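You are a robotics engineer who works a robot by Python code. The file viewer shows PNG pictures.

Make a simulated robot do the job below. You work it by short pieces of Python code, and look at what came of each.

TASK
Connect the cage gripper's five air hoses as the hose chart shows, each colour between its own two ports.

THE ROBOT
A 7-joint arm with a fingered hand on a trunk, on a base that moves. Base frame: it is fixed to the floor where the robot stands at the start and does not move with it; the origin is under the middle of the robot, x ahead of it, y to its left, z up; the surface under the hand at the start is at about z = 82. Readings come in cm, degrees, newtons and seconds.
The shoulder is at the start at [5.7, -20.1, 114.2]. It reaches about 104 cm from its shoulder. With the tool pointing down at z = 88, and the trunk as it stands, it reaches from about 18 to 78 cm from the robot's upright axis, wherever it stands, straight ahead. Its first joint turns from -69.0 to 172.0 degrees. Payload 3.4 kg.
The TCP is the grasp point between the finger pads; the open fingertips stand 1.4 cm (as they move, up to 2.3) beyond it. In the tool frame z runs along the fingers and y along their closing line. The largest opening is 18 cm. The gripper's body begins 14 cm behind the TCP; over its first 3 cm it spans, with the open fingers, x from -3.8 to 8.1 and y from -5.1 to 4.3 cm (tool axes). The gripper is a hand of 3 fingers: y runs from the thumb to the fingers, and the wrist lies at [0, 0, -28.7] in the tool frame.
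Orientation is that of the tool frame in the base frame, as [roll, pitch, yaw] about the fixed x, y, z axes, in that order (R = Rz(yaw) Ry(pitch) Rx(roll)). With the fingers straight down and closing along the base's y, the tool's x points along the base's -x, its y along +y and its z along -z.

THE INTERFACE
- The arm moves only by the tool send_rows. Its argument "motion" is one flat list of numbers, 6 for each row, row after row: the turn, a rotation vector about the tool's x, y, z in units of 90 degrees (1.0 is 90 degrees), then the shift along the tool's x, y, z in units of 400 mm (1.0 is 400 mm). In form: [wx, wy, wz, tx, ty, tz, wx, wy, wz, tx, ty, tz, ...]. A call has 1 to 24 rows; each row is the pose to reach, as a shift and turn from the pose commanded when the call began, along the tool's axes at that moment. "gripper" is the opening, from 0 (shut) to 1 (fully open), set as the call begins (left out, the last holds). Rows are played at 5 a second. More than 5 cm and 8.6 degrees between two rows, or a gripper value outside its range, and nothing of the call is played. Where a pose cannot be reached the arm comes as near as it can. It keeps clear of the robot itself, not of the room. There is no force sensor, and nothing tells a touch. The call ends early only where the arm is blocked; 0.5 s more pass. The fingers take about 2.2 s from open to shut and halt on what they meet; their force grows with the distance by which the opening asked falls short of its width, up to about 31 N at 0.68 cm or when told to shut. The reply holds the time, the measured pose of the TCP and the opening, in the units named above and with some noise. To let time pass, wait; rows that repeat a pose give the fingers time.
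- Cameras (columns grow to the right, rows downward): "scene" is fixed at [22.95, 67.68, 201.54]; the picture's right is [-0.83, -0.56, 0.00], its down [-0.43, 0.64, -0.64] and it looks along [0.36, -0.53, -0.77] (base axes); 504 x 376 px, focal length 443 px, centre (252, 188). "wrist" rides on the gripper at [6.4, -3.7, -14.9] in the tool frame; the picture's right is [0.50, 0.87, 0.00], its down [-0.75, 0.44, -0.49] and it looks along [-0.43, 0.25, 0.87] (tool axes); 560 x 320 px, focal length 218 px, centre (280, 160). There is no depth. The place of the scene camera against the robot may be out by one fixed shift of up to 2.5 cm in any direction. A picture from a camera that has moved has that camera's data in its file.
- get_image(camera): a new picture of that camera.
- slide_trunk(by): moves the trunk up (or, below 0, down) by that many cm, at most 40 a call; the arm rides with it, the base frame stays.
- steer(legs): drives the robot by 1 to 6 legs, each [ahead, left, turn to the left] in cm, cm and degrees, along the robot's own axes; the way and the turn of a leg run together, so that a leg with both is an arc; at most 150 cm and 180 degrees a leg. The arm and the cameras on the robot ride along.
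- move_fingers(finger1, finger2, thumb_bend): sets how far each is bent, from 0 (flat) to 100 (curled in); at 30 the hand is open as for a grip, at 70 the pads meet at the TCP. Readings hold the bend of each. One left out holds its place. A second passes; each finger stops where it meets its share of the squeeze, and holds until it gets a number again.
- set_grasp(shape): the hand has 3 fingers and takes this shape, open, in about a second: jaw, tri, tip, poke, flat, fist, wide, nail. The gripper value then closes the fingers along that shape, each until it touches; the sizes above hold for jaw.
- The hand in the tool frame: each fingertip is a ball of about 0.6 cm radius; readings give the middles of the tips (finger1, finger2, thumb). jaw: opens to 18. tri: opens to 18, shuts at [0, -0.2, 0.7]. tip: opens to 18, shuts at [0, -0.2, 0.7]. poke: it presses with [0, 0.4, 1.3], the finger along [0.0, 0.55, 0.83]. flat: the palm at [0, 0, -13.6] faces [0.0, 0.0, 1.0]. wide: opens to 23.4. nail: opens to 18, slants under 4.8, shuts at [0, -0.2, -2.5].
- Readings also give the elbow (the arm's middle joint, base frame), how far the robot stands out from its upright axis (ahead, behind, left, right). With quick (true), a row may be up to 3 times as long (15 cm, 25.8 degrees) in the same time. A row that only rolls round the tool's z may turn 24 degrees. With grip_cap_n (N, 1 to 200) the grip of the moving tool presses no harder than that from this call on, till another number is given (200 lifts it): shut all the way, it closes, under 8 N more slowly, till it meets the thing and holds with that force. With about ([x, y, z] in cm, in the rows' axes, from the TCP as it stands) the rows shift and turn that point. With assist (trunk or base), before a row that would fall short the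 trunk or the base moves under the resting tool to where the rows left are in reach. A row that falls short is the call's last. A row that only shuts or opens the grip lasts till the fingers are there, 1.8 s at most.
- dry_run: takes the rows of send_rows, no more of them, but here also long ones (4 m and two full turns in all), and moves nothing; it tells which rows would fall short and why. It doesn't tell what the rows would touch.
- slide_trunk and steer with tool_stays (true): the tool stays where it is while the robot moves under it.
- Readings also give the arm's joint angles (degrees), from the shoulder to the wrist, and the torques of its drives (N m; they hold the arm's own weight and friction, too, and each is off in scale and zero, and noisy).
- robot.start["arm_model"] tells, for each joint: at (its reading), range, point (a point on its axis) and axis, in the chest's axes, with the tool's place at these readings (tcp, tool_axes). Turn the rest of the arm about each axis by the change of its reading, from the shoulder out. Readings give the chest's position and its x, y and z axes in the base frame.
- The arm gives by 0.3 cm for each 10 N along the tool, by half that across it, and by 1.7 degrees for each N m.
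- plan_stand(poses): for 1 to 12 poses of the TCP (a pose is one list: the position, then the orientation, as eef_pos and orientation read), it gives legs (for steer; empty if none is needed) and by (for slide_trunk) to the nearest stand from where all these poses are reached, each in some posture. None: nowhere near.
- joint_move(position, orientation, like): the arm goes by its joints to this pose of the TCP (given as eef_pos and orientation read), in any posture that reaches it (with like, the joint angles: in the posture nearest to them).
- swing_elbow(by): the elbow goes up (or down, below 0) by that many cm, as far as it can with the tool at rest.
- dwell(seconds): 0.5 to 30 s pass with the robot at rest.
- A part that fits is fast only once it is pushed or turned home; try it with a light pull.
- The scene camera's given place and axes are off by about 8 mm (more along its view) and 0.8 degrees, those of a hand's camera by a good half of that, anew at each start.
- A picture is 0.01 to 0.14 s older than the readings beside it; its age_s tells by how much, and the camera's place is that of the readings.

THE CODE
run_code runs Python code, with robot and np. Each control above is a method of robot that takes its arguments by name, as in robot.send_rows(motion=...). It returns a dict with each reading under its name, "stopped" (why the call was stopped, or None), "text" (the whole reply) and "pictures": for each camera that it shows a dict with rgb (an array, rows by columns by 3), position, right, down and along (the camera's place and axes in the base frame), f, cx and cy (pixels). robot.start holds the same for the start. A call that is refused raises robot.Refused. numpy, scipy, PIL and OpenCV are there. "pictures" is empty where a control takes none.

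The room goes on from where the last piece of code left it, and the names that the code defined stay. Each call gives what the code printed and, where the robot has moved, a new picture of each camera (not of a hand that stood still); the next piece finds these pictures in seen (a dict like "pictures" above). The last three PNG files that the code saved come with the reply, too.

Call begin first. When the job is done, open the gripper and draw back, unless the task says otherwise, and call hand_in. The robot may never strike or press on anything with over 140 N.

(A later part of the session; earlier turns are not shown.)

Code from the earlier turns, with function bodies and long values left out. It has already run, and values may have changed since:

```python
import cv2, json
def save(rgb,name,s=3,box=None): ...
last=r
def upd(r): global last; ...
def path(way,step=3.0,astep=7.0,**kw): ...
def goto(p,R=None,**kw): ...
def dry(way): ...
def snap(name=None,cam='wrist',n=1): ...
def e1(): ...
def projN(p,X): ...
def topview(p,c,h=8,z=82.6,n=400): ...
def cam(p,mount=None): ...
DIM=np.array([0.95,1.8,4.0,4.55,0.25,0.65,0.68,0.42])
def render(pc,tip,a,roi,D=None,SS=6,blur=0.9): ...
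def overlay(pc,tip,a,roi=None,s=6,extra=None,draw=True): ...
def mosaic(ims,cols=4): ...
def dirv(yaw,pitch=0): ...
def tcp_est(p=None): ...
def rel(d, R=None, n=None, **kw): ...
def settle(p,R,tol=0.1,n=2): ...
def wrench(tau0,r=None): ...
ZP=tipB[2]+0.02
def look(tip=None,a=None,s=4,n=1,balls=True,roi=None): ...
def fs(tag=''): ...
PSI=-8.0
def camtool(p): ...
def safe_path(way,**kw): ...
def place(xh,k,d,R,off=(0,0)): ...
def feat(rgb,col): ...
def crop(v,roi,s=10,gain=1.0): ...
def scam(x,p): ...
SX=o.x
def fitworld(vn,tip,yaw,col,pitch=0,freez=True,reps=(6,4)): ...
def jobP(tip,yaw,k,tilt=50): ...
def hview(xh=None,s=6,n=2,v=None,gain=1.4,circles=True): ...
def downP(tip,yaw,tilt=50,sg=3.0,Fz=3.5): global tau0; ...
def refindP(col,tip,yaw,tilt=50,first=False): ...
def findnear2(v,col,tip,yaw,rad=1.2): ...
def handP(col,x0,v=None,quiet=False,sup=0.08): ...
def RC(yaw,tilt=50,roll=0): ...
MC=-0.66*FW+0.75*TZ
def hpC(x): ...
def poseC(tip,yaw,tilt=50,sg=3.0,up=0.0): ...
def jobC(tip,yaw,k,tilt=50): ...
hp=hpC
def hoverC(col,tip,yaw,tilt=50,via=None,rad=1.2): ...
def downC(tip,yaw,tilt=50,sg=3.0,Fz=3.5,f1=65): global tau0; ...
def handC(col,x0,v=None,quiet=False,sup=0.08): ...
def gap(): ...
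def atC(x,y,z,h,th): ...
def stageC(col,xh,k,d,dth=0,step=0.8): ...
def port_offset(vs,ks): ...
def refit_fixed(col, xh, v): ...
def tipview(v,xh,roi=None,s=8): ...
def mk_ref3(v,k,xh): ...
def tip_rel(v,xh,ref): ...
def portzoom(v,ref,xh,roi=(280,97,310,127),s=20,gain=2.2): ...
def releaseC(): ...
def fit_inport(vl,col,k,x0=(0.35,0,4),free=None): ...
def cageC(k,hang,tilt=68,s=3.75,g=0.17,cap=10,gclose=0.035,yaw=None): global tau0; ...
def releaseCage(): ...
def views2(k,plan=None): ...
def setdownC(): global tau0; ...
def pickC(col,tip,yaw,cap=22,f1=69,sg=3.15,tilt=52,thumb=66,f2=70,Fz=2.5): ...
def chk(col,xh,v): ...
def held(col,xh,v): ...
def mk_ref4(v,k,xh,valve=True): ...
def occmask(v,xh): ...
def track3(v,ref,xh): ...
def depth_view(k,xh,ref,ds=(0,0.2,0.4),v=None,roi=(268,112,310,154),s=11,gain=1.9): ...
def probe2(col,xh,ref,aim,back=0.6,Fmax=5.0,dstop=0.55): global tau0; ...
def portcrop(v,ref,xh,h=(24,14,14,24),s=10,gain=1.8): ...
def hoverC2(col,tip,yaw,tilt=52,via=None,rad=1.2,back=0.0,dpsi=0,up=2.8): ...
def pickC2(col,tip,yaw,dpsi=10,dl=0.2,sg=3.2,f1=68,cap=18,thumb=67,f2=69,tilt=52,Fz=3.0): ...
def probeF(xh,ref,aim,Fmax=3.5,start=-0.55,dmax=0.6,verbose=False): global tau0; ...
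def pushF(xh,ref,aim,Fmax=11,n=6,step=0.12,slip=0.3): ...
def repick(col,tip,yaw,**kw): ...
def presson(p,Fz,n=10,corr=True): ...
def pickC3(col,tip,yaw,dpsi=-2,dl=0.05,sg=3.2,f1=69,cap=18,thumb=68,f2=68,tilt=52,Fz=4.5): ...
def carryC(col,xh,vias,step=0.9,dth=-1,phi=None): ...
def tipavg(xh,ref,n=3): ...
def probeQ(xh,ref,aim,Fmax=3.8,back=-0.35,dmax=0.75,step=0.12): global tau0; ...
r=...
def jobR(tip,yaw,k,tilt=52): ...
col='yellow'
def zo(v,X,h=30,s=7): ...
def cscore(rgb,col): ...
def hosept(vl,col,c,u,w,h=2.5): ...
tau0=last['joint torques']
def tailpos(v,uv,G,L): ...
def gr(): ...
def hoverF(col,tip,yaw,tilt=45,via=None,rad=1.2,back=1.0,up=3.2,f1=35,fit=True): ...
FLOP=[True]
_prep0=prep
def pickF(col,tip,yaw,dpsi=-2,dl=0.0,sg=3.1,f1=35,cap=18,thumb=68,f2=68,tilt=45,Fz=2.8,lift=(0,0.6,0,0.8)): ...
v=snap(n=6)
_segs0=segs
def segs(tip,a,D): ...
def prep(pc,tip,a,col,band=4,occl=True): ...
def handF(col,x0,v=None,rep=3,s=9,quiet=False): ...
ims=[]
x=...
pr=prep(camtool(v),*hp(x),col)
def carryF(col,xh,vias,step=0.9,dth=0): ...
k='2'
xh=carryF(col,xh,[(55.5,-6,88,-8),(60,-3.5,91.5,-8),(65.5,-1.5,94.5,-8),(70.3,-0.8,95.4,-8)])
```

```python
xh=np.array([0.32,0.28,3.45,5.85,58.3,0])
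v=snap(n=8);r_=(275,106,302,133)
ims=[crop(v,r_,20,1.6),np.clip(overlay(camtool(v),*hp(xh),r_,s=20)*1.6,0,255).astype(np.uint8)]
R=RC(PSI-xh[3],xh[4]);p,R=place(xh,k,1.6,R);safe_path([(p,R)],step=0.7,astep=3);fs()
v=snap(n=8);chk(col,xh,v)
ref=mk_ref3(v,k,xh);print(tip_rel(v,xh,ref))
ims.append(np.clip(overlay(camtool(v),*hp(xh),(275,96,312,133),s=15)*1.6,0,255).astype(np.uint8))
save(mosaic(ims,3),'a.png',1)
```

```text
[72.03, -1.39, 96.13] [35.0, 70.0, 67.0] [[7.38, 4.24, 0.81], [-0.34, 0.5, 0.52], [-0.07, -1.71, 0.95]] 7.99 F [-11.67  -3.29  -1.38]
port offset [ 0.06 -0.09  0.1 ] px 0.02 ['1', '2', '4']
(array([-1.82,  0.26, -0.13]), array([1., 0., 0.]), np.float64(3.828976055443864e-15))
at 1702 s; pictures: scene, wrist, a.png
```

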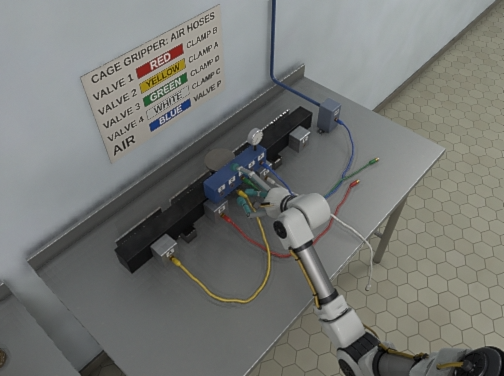

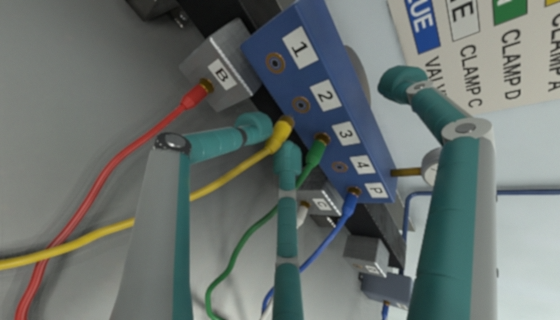

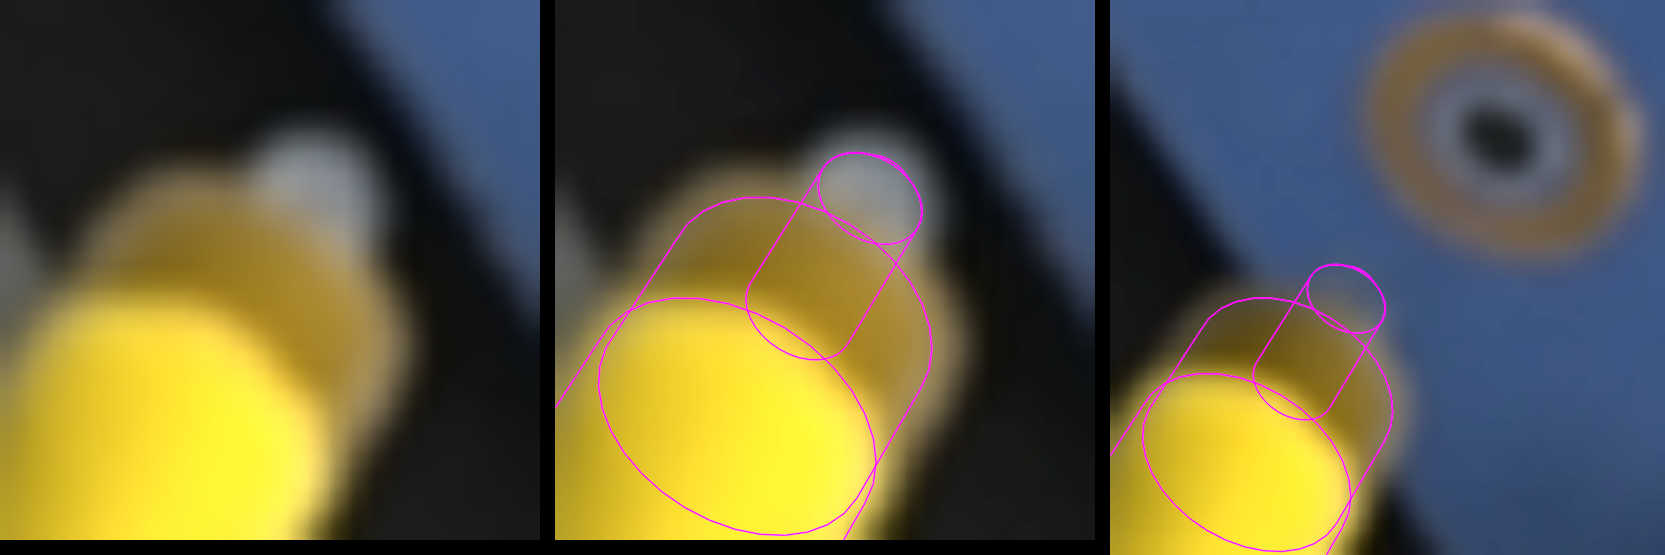

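```python
r=probeQ(xh,ref,(0,0.0),back=-0.5,Fmax=4.2,dmax=0.6);chk(col,xh,r[2])
v=snap(n=6)
save(mosaic([portcrop(v,ref,xh,h=(20,12,12,20),s=13)]+depth_view(k,xh,ref,ds=(0,0.3),v=v,roi=(270,103,305,138),s=12,gain=1.6)[1:],4),'a.png',1.1)
```

```text
aim [0. 0.] end [ 0.01 -0.12] D4 1.00 | -0.53:-0.0 -0.34:0.9 -0.33:-0.0 -0.17:-0.2 0.00:1.8 0.06:1.3 0.19:3.3 0.21:2.8 0.55:1.8 0.59:0.6 0.80:-3.1 | [ 7.38  4.24 -1.06  0.46 -0.06 -1.23]
Traceback (most recent call last):
  File "code253", line 1, in <module>
    r=probeQ(xh,ref,(0,0.0),back=-0.5,Fmax=4.2,dmax=0.6);chk(col,xh,r[2])
                                                         ~~~^^^^^^^^^^^^^
  File "code178", line 3, in chk
    if col!='white' and h<0.35: save(hview(v=v),'a.png',1);raise RuntimeError('plug lost (%.2f)'%h)
                                                           ^^^^^^^^^^^^^^^^^^^^^^^^^^^^^^^^^^^^^^^^
RuntimeError: plug lost (-0.25)
at 1711 s; pictures: scene, wrist, a.png
```

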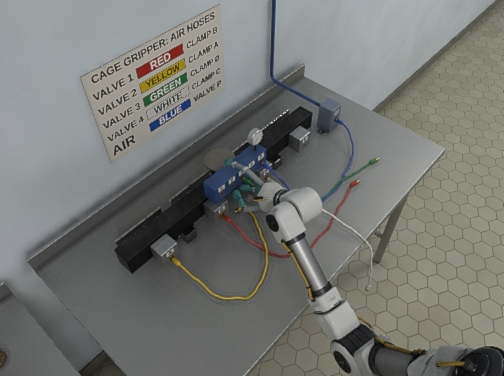

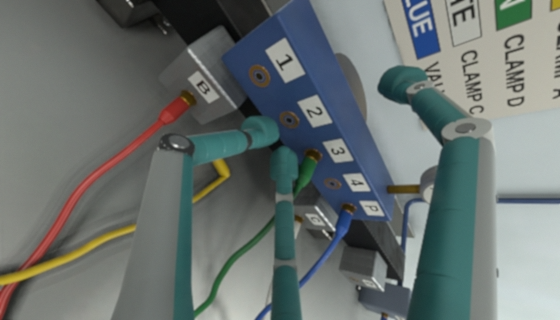

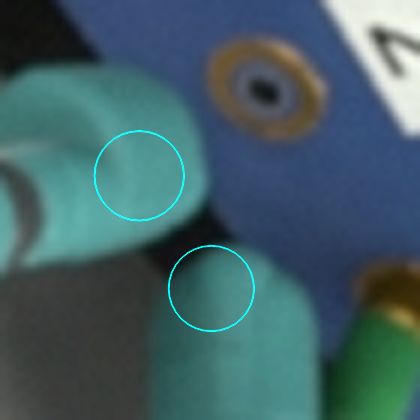

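```python
rel(-8*e1()+[0,0,2],step=1.2)
upd(robot.move_fingers(finger1=50,finger2=55,thumb_bend=55))
goto(np.array([64,1,96.]),RC(-8,35),step=1.2,astep=4);v1=snap(n=3)
goto(np.array([63,5,96.]),RC(10,40),step=1.2,astep=4);v2=snap(n=3)
save(mosaic([np.clip(topview(cam(v),(69,-1),h=10,n=600)*1.4,0,255).astype(np.uint8) for v in (v1,v2)],2),'a.png',1.3)
```

```text
at 1718 s; pictures: scene, wrist, a.png
```

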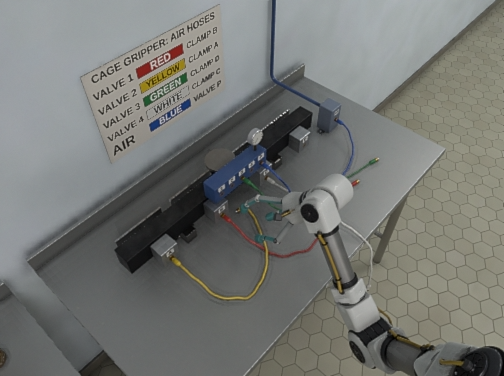

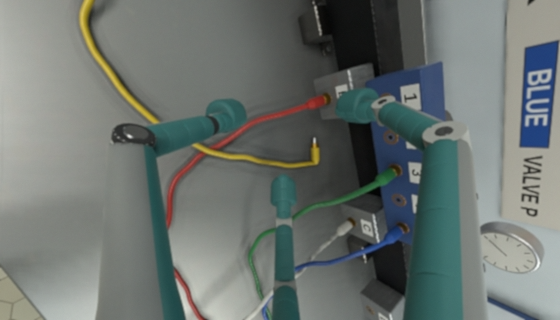

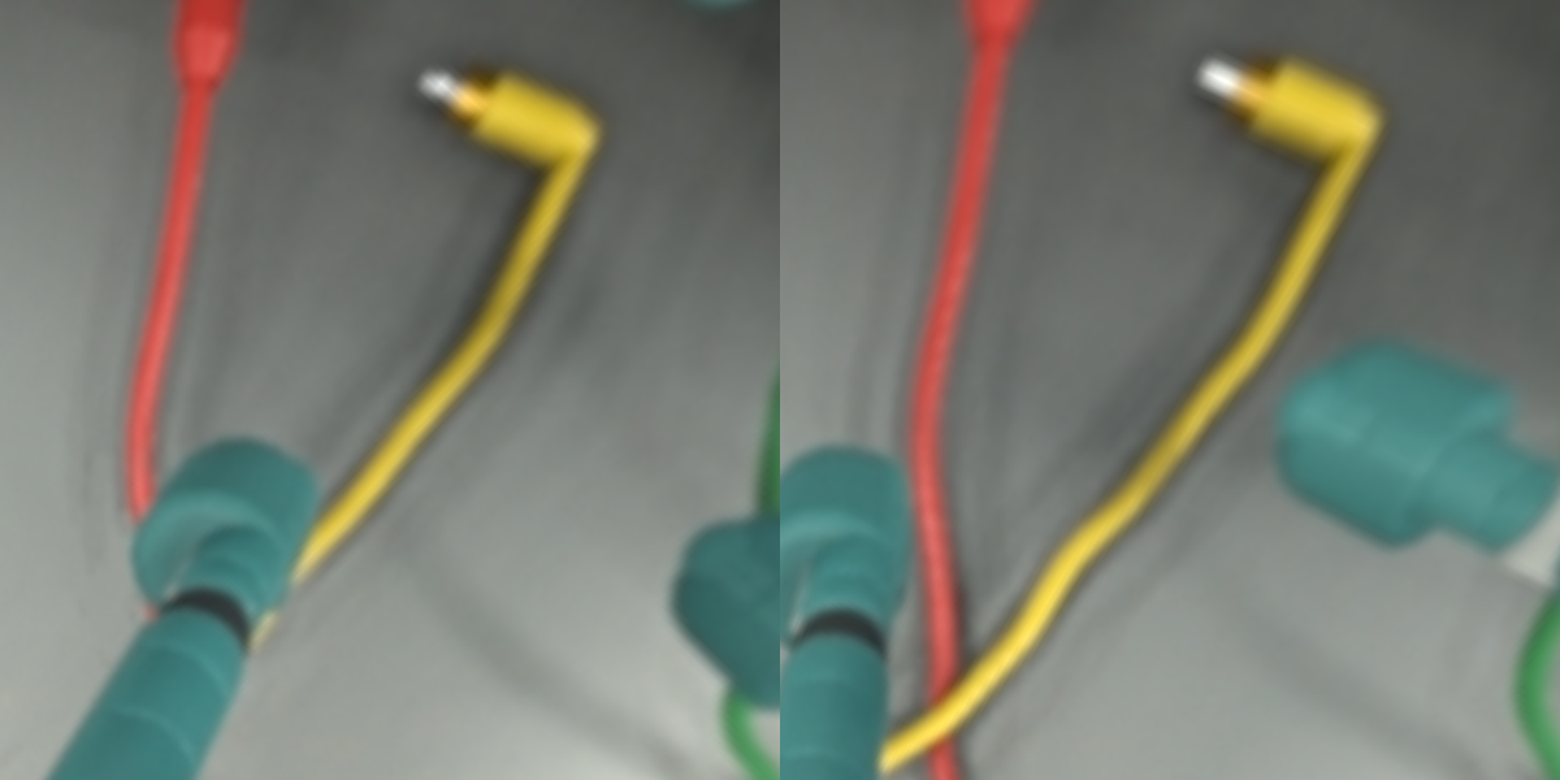

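```python
def griphose(P,h,tilt=25,f1=50,cap=10,via=None,table=True,dz=0.0):
    global tau0
    R=RC(h,tilt);M2=np.array([-0.3,-0.17,0.72]);p=np.array(P,float)-R@M2
    upd(robot.send_rows(motion=[0]*6,grip_cap_n=cap));upd(robot.move_fingers(finger1=f1,finger2=64,thumb_bend=64))
    safe_path((via or [])+[(p+[0,0,5],R)],step=1.5,astep=4);settle(p+[0,0,5],R,tol=0.3,n=1)
    goto(p+[0,0,1.5],R,step=0.8);settle(p+[0,0,1.5],R);ims=[look(s=4)]
    if table:
        rel([0,0,-0.5]);tau0=last['joint torques']
        for i in range(14):
            rel([0,0,-0.12]);F=wrench(tau0)
            if F[2]>2.5: break
    else:
        goto(p+[0,0,dz],R,step=0.5);settle(p+[0,0,dz],R);tau0=last['joint torques']
    ims.append(look(s=4))
    upd(robot.move_fingers(finger2=72,thumb_bend=72));upd(robot.dwell(seconds=0.5));fs();ims.append(look(s=4))
    return ims
P,sc_=hosept([v1,v2],'yellow',[69,-2.5,82.6],[0,1,0],[0,0,1],h=1.5);print(P,sc_)
P[2]=82.65
ims=griphose(P,-38)
rel([-0.8,0.6,0.5],step=0.4);fs();ims.append(look(s=4))
save(mosaic(ims,4),'a.png',1)
```

```text
[69.   -2.15 84.05] 0.2194116550469956
 [69.05, -2.28, 83.63] [50.0, 70.0, 70.0] [[4.42, 2.64, 0.8], [-0.47, 0.42, 0.6], [0.08, -0.78, 0.79]] 4.06 F [ 1.02 -0.63  0.75]
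 [68.41, -1.66, 84.2] [50.0, 70.0, 70.0] [[4.42, 2.64, 0.8], [-0.56, 0.47, 0.66], [0.09, -0.65, 0.76]] 4.0 F [ 1.88 -1.73  0.11]
at 1732 s; pictures: scene, wrist, a.png
```

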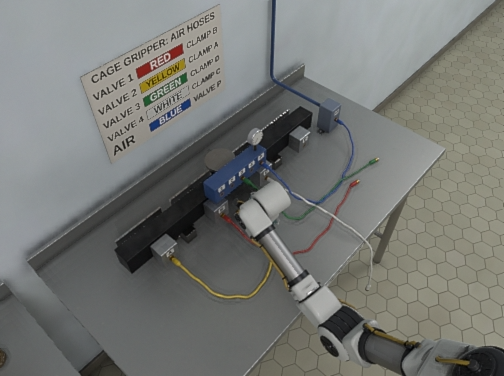

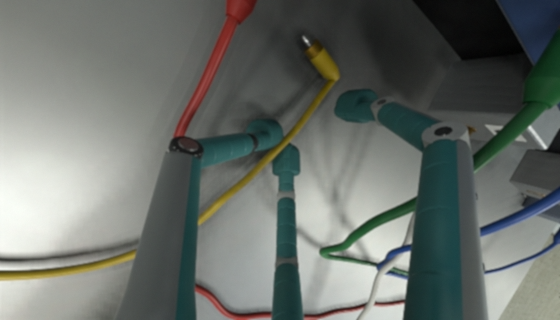

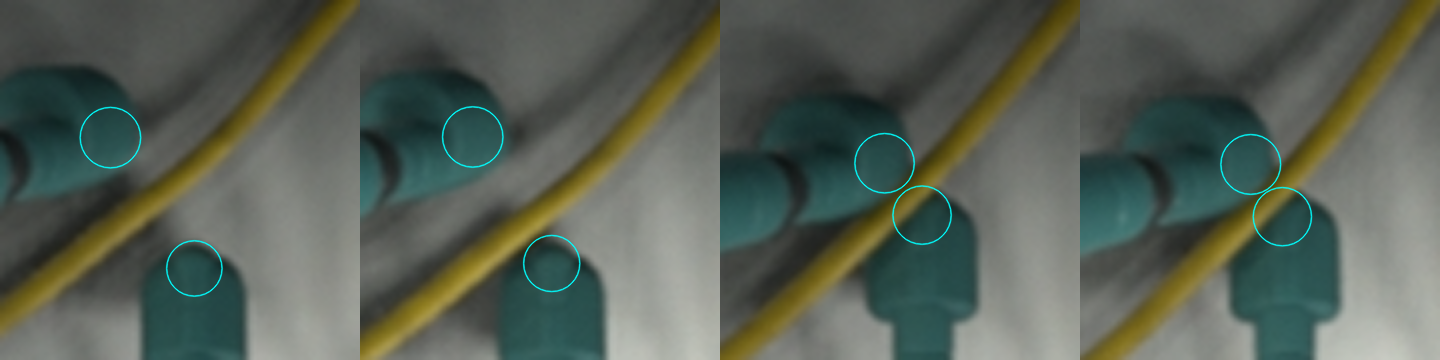

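```python
upd(robot.move_fingers(finger2=65,thumb_bend=65));rel([0,0,0.35]);va=snap(n=2)
pe,Re=tcp_est();M=pe+Re@np.array([-0.3,-0.17,0.72]);print(M)
P,sc_=hosept([v1,v2,va],'yellow',M,dirv(-38+90),[0,0,1],h=1.5);print(P,sc_)
rel(P-M-[0,0,0.1]);ims=[look(s=4)]
upd(robot.move_fingers(finger2=72,thumb_bend=72));upd(robot.dwell(seconds=0.5));fs();ims.append(look(s=4))
rel([-4,2.2,0.2],step=0.5);fs();ims.append(look(s=4))
save(mosaic(ims,4),'a.png',1)
```

```text
[68.22 -1.63 83.6 ]
[68.28 -1.55 84.6 ] 0.22218075008658295
 [68.5, -1.5, 85.33] [50.0, 71.0, 71.0] [[4.42, 2.64, 0.8], [-0.29, 0.41, 0.51], [0.03, -0.5, 0.59]] 3.86 F [ 0.9  -0.78  0.32]
 [64.41, 0.69, 85.6] [50.0, 71.0, 71.0] [[4.42, 2.64, 0.8], [-0.29, 0.41, 0.51], [0.03, -0.5, 0.59]] 3.86 F [ 3.91 -2.76  0.88]
at 1738 s; pictures: scene, wrist, a.png
```

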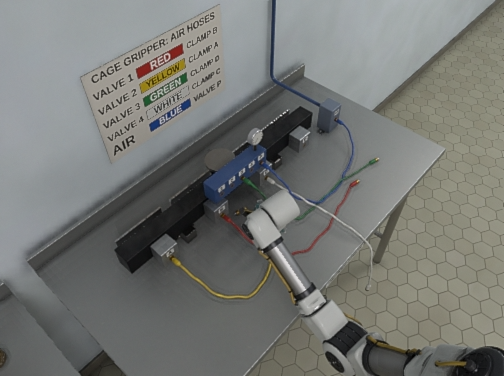

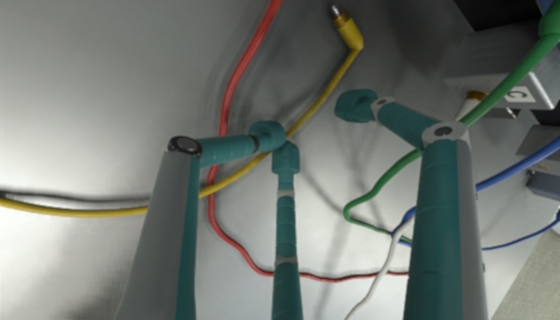

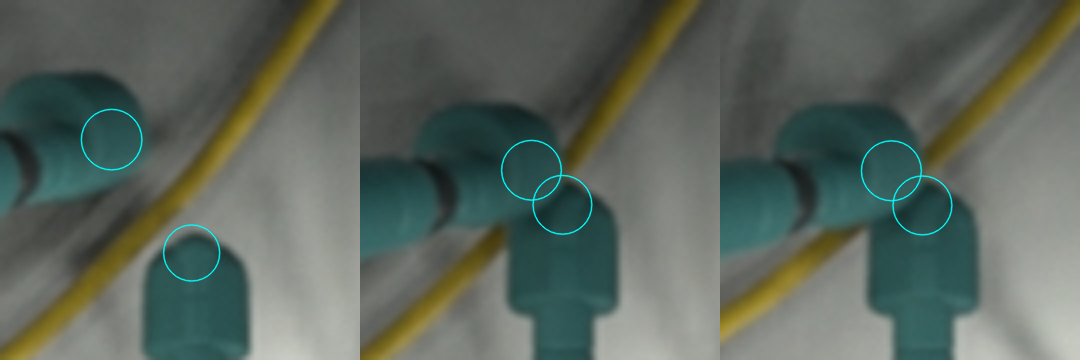

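```python
upd(robot.move_fingers(finger2=62,thumb_bend=62));rel([0,0,2]);vb=snap(n=3)
rel([3,-6,0],step=1);vc=snap(n=3);rel([0.5,8,0],step=1);vd=snap(n=3)
for xx in (64,66,68,70,72): print(hosept([vb,vc,vd],'yellow',[xx,-2-(xx-69)*0.65,83.5],[0,1,0],[0,0,1],h=2))
print(hosept([vb,vc,vd],'red',[62,4,83.5],[0,1,0],[0,0,1],h=2),hosept([vb,vc,vd],'red',[66,4.5,84.5],[0,1,0],[0,0,1],h=2))
```

```text
(array([64. ,  1.6, 85.4]), np.float64(0.004045864467160583))
(array([66.  , -2.05, 85.45]), np.float64(0.003616802116643843))
(array([68.  , -0.55, 85.45]), np.float64(0.022859445486959284))
(array([70.  , -3.  , 82.95]), np.float64(0.22915597896394815))
(array([72.  , -3.7 , 82.85]), np.float64(0.2319183095014554))
(array([62.  ,  5.1 , 84.15]), np.float64(0.15246378307295222)) (array([66.  ,  5.75, 84.35]), np.float64(0.26799498560622087))
at 1745 s; pictures: scene, wrist
```

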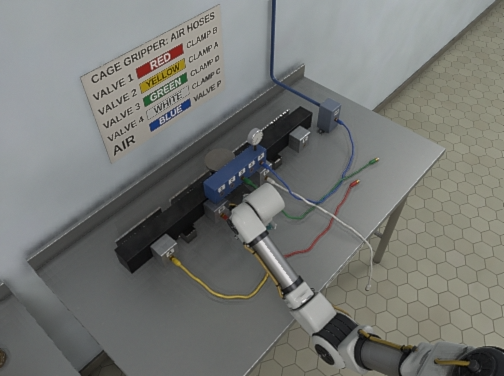

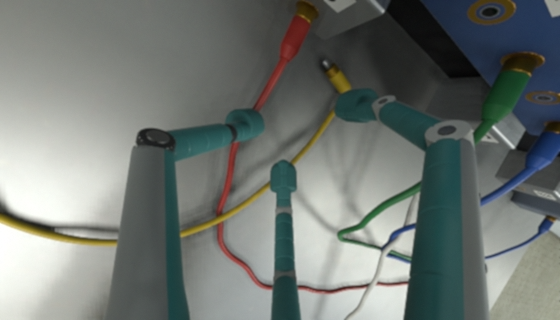

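```python
ims=griphose([70,-2.95,82.85],-28,table=False)
rel([-3,1.3,0.5],step=0.5);fs();ims.append(look(s=4))
save(mosaic(ims,4),'a.png',1)
```

```text
[69.98, -2.83, 83.84] [38.0, 68.0, 66.0] [[5.56, 5.97, 0.12], [-0.93, 0.61, 0.54], [-0.01, -1.59, 0.72]] 8.02 F [-1.27  1.57 -0.28]
 [66.95, -1.88, 83.92] [36.0, 68.0, 70.0] [[5.83, 6.66, -0.22], [-0.93, 0.61, 0.54], [-0.03, -0.86, 0.79]] 8.12 F [ 0.6  -3.3  -7.29]
at 1757 s; pictures: scene, wrist, a.png
```

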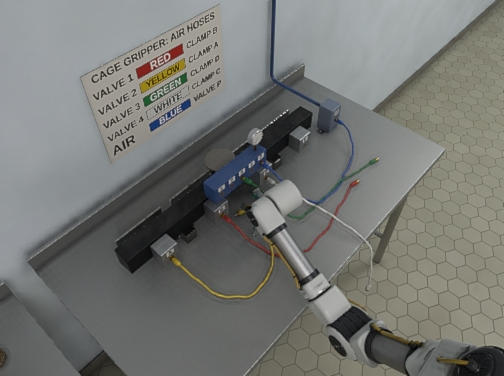

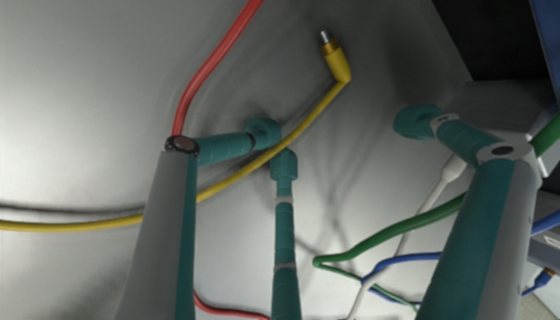

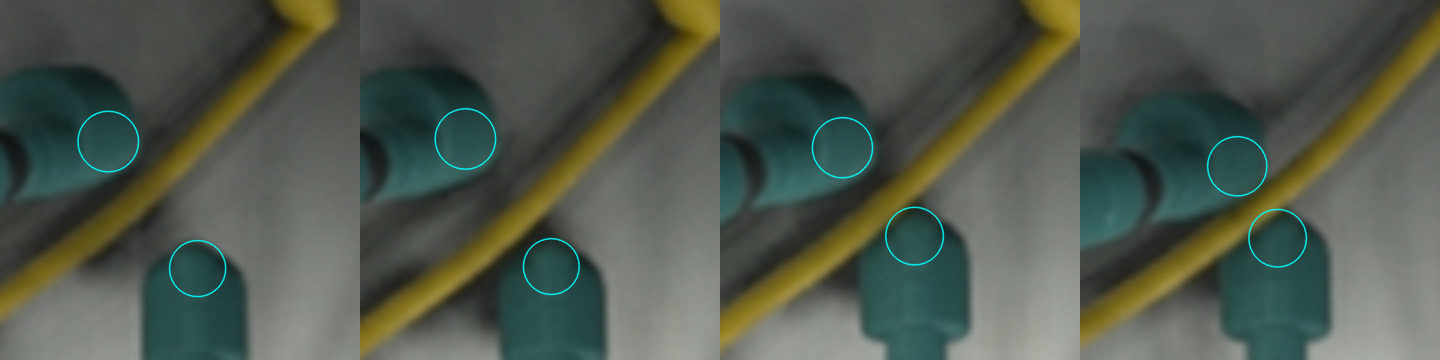

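```python
v=snap(n=4);sv=snap(cam='scene',n=8);sc=scam(SX,sv)
pe,Re=tcp_est(v);print([pe+Re@np.array(t) for t in last['fingertips']],last['eef_pos'],last['bend'],last['stopped'])
save(np.clip(v['rgb']*1.5,0,255),'a.png',2.8)
save(crop(sv,(205,160,305,250),10,1.4),'b.png',1)
save(np.clip(vd['rgb']*1.5,0,255),'c.png',2)
```

```text
[array([72.23, -7.78, 87.56]), array([66.24, -2.5 , 83.18]), array([67.17, -1.05, 82.97])] [66.95, -1.88, 83.92] [36.0, 68.0, 70.0] None
at 1757 s; pictures: a.png, b.png, c.png
```

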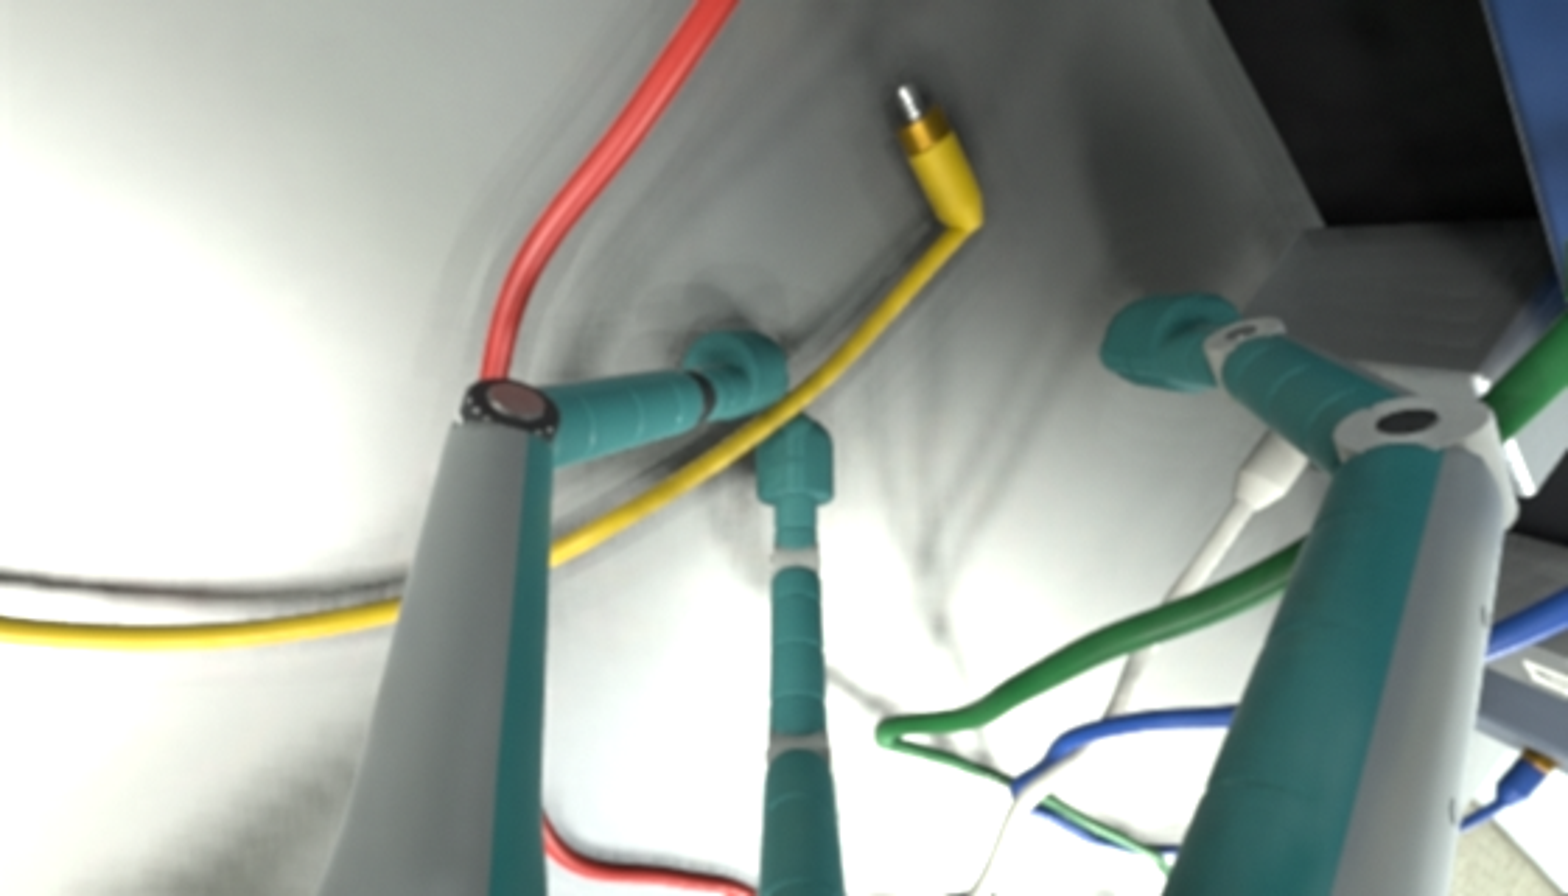

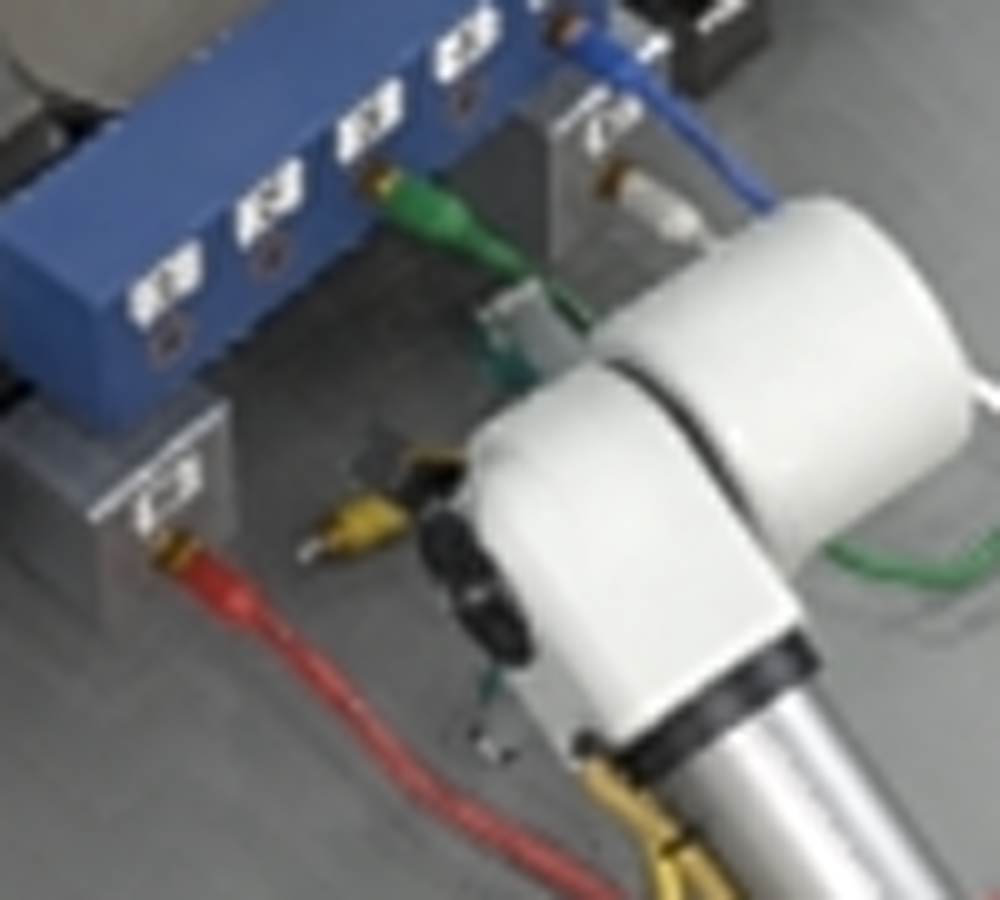

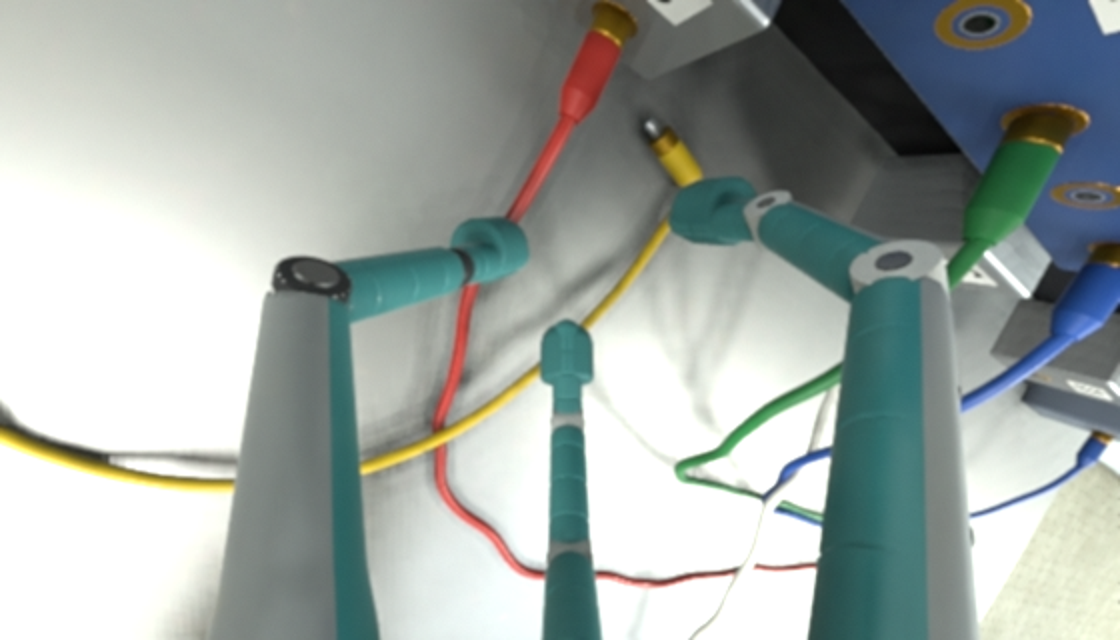

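```python
rel([0,-0.3,-0.3]);fs()
upd(robot.move_fingers(finger1=55));fs()
upd(robot.move_fingers(finger1=64,finger2=64,thumb_bend=64));fs()
v=snap(n=2);save(np.clip(v['rgb']*1.4,0,255),'a.png',2.2)
```

```text
[66.95, -2.01, 83.72] [36.0, 68.0, 70.0] [[5.83, 6.66, -0.22], [-0.93, 0.61, 0.54], [0.02, -0.81, 0.81]] 8.03 F [-1.08  0.09 -3.5 ]
 [66.89, -2.1, 83.73] [50.0, 67.0, 70.0] [[4.3, 2.56, 0.6], [-0.93, 0.87, 0.66], [-0.08, -0.28, 0.86]] 3.73 F [-0.58 -1.03 -3.39]
 [66.99, -2.24, 84.05] [64.0, 63.0, 68.0] [[1.74, 0.98, 0.76], [-1.87, 0.98, 0.75], [0.03, -1.61, 0.97]] 1.6 F [-1.61 -3.19  2.63]
at 1761 s; pictures: scene, wrist, a.png
```

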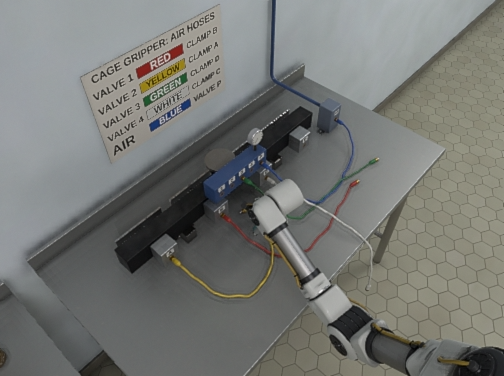

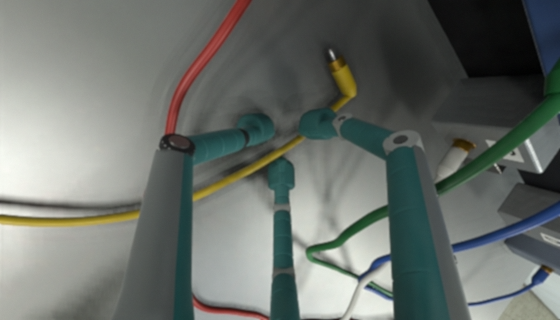

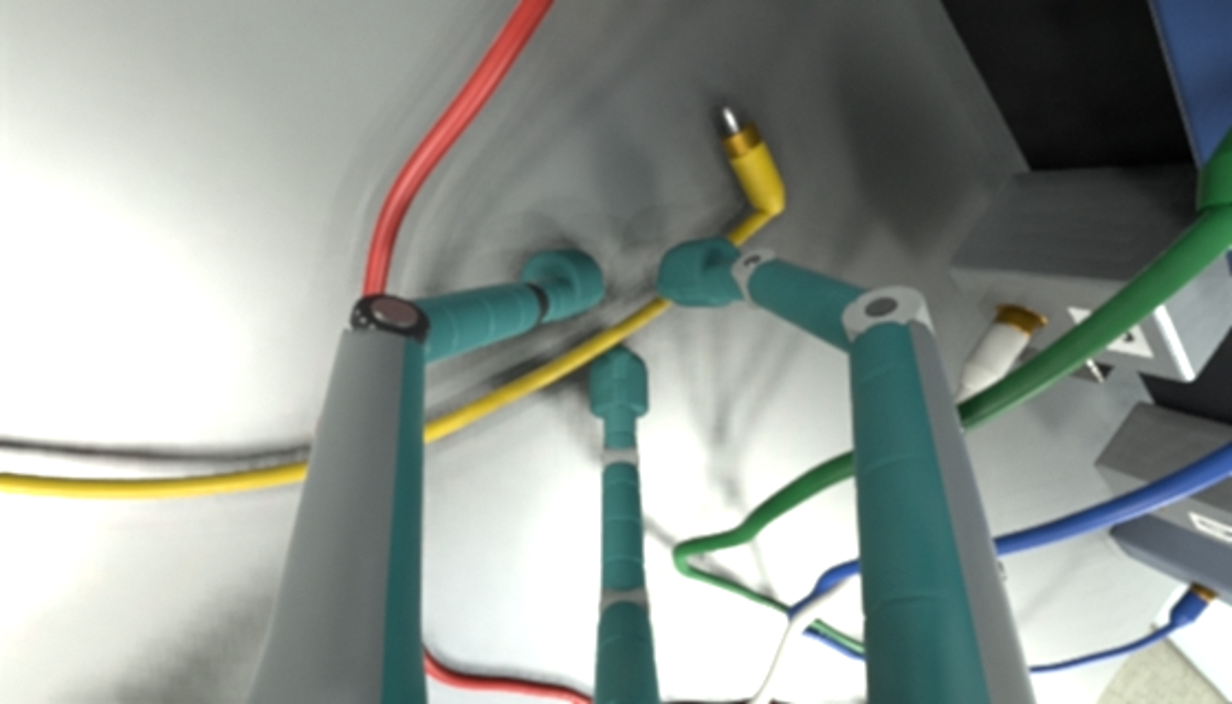

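```python
rel([0,0,0.3]);va=snap(n=2)
pe,Re=tcp_est();M=pe+Re@np.array([-0.3,-0.17,0.72]);print(M)
P,sc_=hosept([v1,v2,va],'yellow',M,dirv(-33+90),[0,0,1],h=1.2);print(P,sc_)
c=cam(va)
for z in (82.8,83.2,83.6): 
    Q,s=hosept([va],'yellow',[M[0],M[1],z],dirv(-33+90),[0,0,0],h=1.5);print(Q,s)
Q,s=hosept([va],'yellow',[M[0],M[1],83.3],dirv(-33+90),[0,0,0],h=1.5)
rel(Q-M);ims=[look(s=4)]
upd(robot.move_fingers(finger2=72,thumb_bend=72));upd(robot.dwell(seconds=0.5));fs();ims.append(look(s=4))
rel([-2,1.2,0.3],step=0.5);fs();ims.append(look(s=4))
save(mosaic(ims,4),'a.png',1)
```

```text
[66.88 -2.03 83.2 ]
[67.48 -1.11 84.35] 0.05723855111722856
[66.44 -2.7  82.8 ] 0.2523358166217804
[66.52 -2.57 83.2 ] 0.2523910105228424
[66.63 -2.41 83.6 ] 0.2522567808628082
 [66.7, -2.49, 83.99] [64.0, 67.0, 71.0] [[1.74, 0.98, 0.76], [-1.12, 0.72, 0.69], [0.01, -0.5, 0.78]] 0.79 F [-0.87 -2.6  -6.4 ]
 [64.75, -1.42, 84.35] [64.0, 67.0, 71.0] [[1.74, 0.98, 0.76], [-1.12, 0.72, 0.69], [0.01, -0.5, 0.78]] 0.79 F [ 0.74 -3.72 -6.08]
at 1765 s; pictures: scene, wrist, a.png
```

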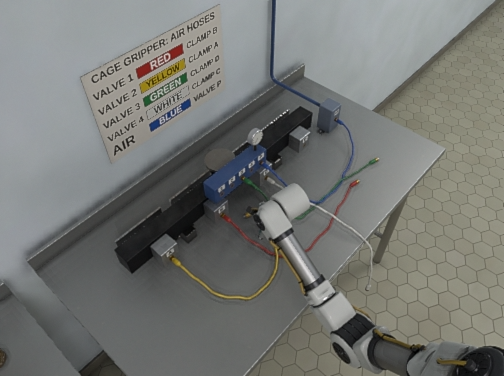

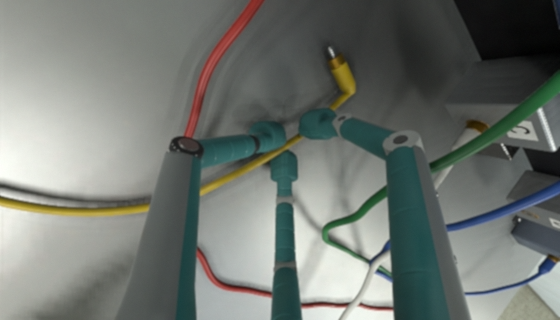

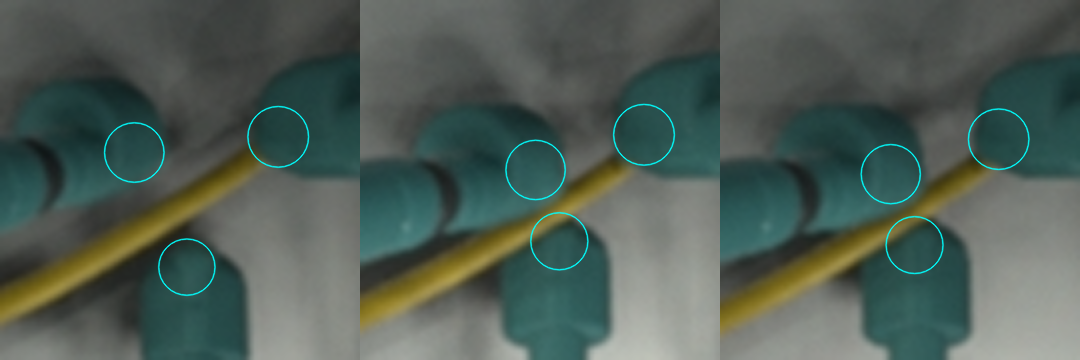

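```python
rel([-4,1.8,0.8],step=0.6);rel([-4.5,1.6,0.3],step=0.6);fs();v=snap(n=2)
rel([0,0,-0.9],step=0.4)
upd(robot.move_fingers(finger2=62,thumb_bend=62));rel([0,0,3.5],step=0.7);v1=snap(n=3)
rel([4,-1,1],step=0.9);v2=snap(n=3);print(last['eef_pos'])
save(mosaic([np.clip(topview(cam(v),(63,-1),h=10,n=600)*1.4,0,255).astype(np.uint8) for v in (v1,v2)],2),'a.png',1.2)
```

```text
[56.14, 2.07, 85.35] [64.0, 67.0, 71.0] [[1.74, 0.98, 0.76], [-1.12, 0.72, 0.69], [0.01, -0.5, 0.78]] 0.78 F [ 3.03 -4.22 -3.13]
[60.22, 1.04, 88.96]
at 1775 s; pictures: scene, wrist, a.png
```

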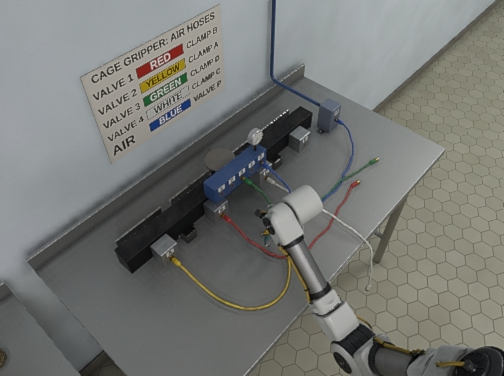

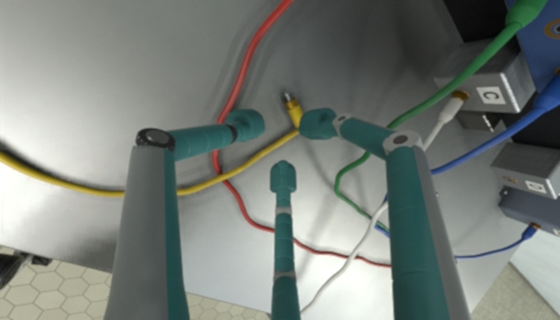

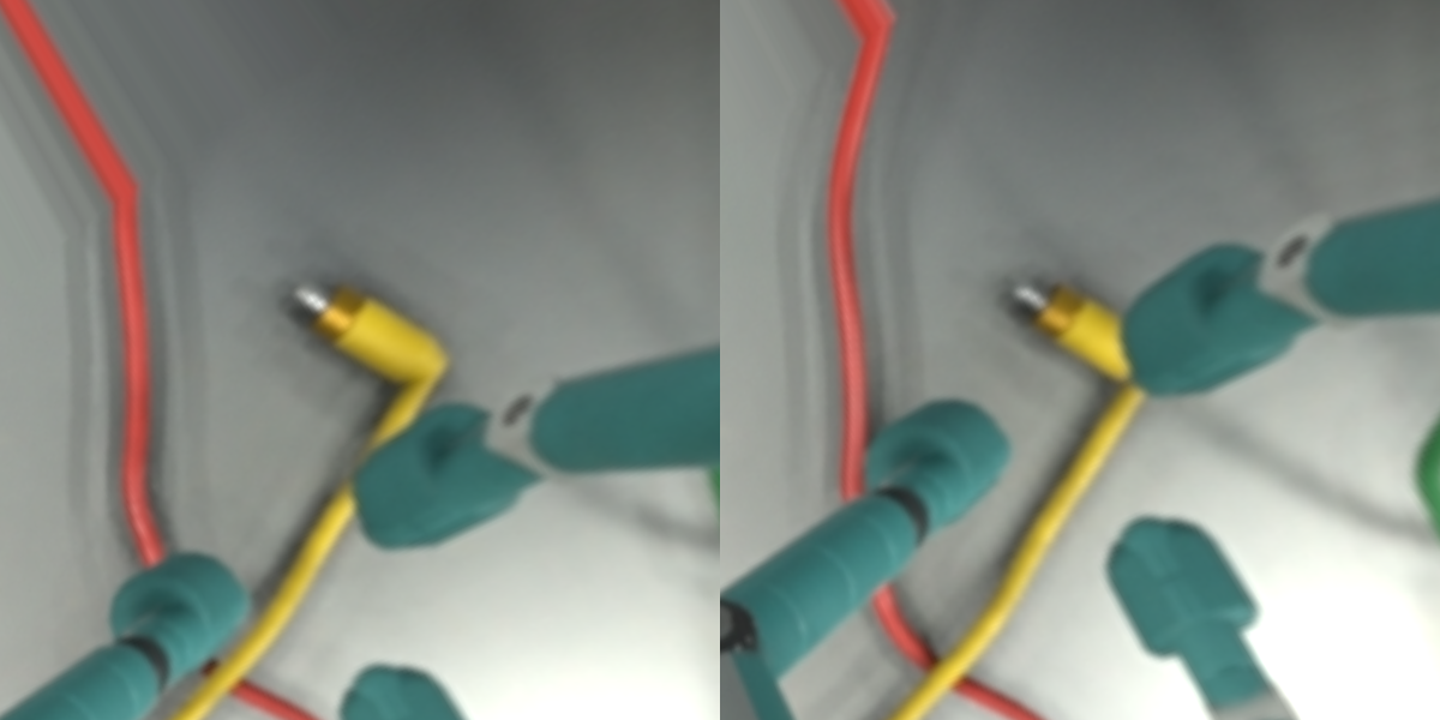

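```python
x,s=fitworld([v1],np.array([65,0.7,ZP]),62,col,freez=False);print(x,s)
tail=x[:3]-dirv(x[3])*4.55;h0=x[3];print(tail)
upd(robot.move_fingers(finger1=69,finger2=69,thumb_bend=69))
R=RC(-40,35);M3=np.array([0,0,0.72])
def cl(h,r,z): 
    P=tail+dirv(h)*r;P[2]=z;return (P-R@M3,R)
p0,_=cl(h0+33,4.1,83.05)
safe_path([(p0+[0,0,4],R)],step=1,astep=3);goto(p0+[0,0,1],R,step=0.7);settle(p0+[0,0,1],R);goto(p0,R,step=0.4);print(settle(p0,R,tol=0.15,n=1),last['fingertips'])
ims=[gr()]
for hs in ([h0+20,h0+5,h0-10],[h0-25,h0-40]):
    path([cl(h,3.7,83.05) for h in hs],step=0.35);ims.append(gr())
save(mosaic(ims,4),'a.png',1)
```

```text
[64.92  0.77 82.69 58.46  0.02] 0.04312258298190234
[62.54 -3.11 82.69]
[ 0.03  0.11 -0.02] [[0.73, 0.36, 0.74], [-0.65, 0.44, 0.71], [0.01, -0.77, 0.63]]
at 1786 s; pictures: scene, wrist, a.png
```

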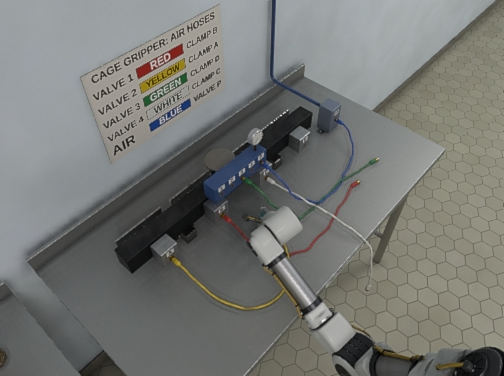

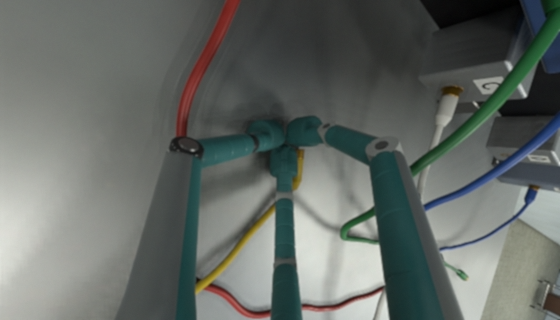

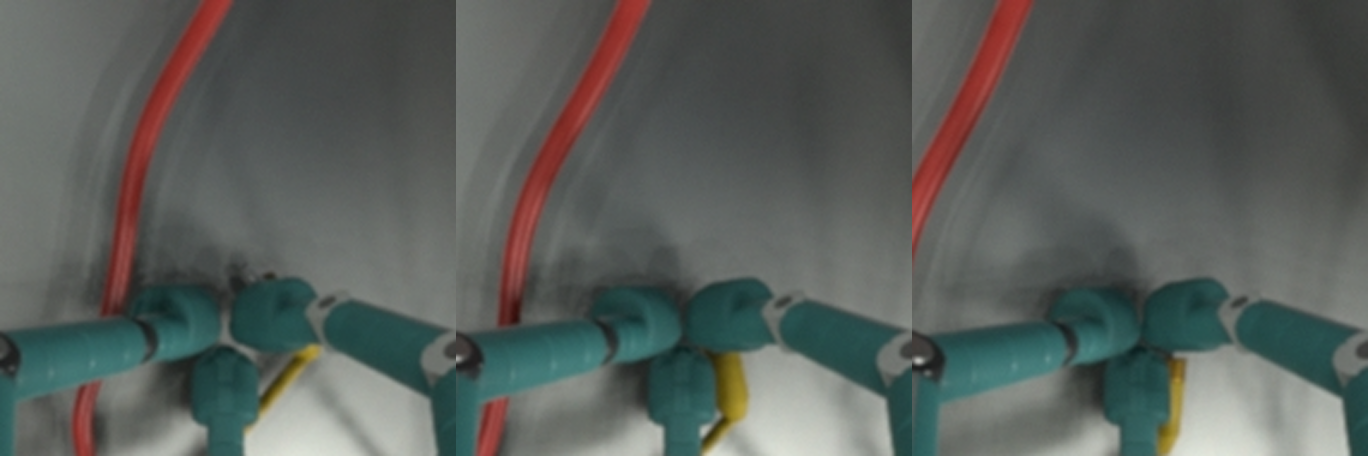

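```python
rel([0.2,0.6,0.3],step=0.4);rel([0,0.3,3.5],step=0.7)
upd(robot.move_fingers(finger1=60,finger2=60,thumb_bend=60));rel([-5,0.5,1],step=0.9);v1=snap(n=3)
save(np.clip(topview(cam(v1),(63,-1),h=10,n=600)*1.4,0,255),'a.png',1.2)
```

```text
at 1792 s; pictures: scene, wrist, a.png
```

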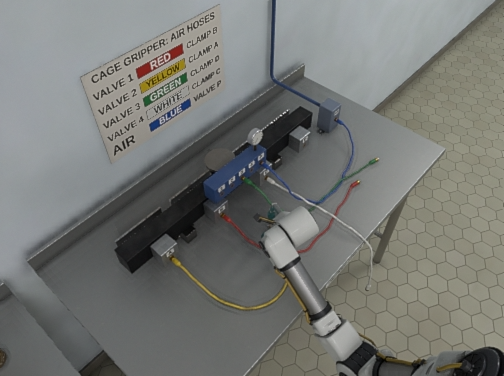

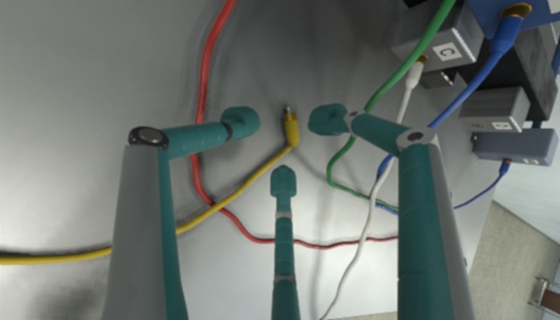

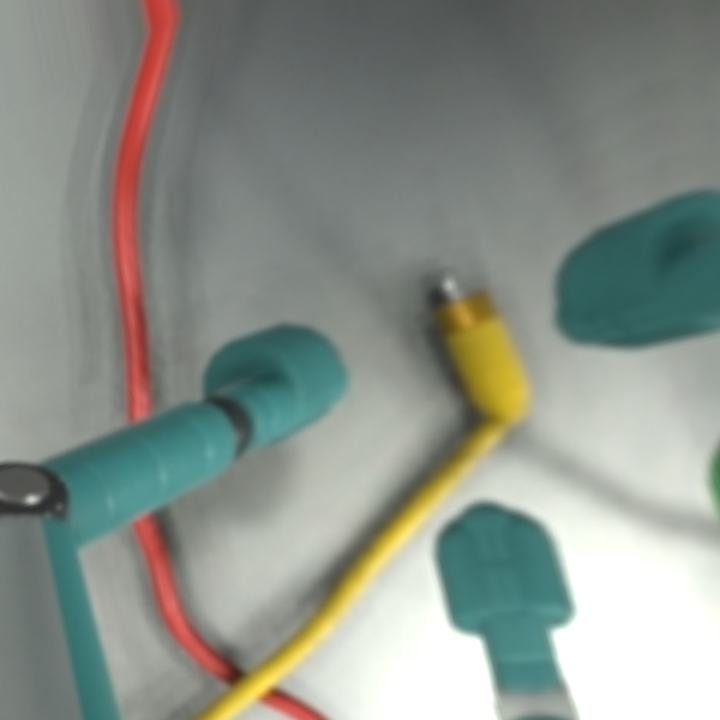

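```python
x,s=fitworld([v1],np.array([65.3,-3.4,ZP]),25,col,freez=False);print(x,s)
tail=x[:3]-dirv(x[3])*4.55
Q,s=hosept([v1],'yellow',tail-4*dirv(-43)+[0,0,0.1],dirv(47),[0,0,0],h=1.5);print(tail,Q,s)
ims=griphose([Q[0],Q[1],82.8],-43,tilt=33,f1=63,table=False)
rel([0,0,1.5],step=0.4);fs();print(gap());ims.append(look(s=4))
save(mosaic(ims,4),'a.png',1)
```

```text
[65.5  -3.38 82.69 22.18 -0.01] 0.030674070738708613
[61.29 -5.1  82.69] [58.57 -2.15 82.79] 0.22871212661266327
 [58.85, -2.03, 83.72] [63.0, 69.0, 66.0] [[2.01, 1.13, 0.72], [-0.77, 0.5, 0.51], [0.04, -1.48, 0.66]] 1.66 F [ 3.33  3.67 -3.5 ]
 [58.83, -2.27, 84.53] [63.0, 69.0, 67.0] [[2.01, 1.13, 0.72], [-0.77, 0.5, 0.51], [0.1, -1.41, 0.77]] 1.65 F [  3.42  -1.26 -14.81]
2.114852240701463
at 1803 s; pictures: scene, wrist, a.png
```

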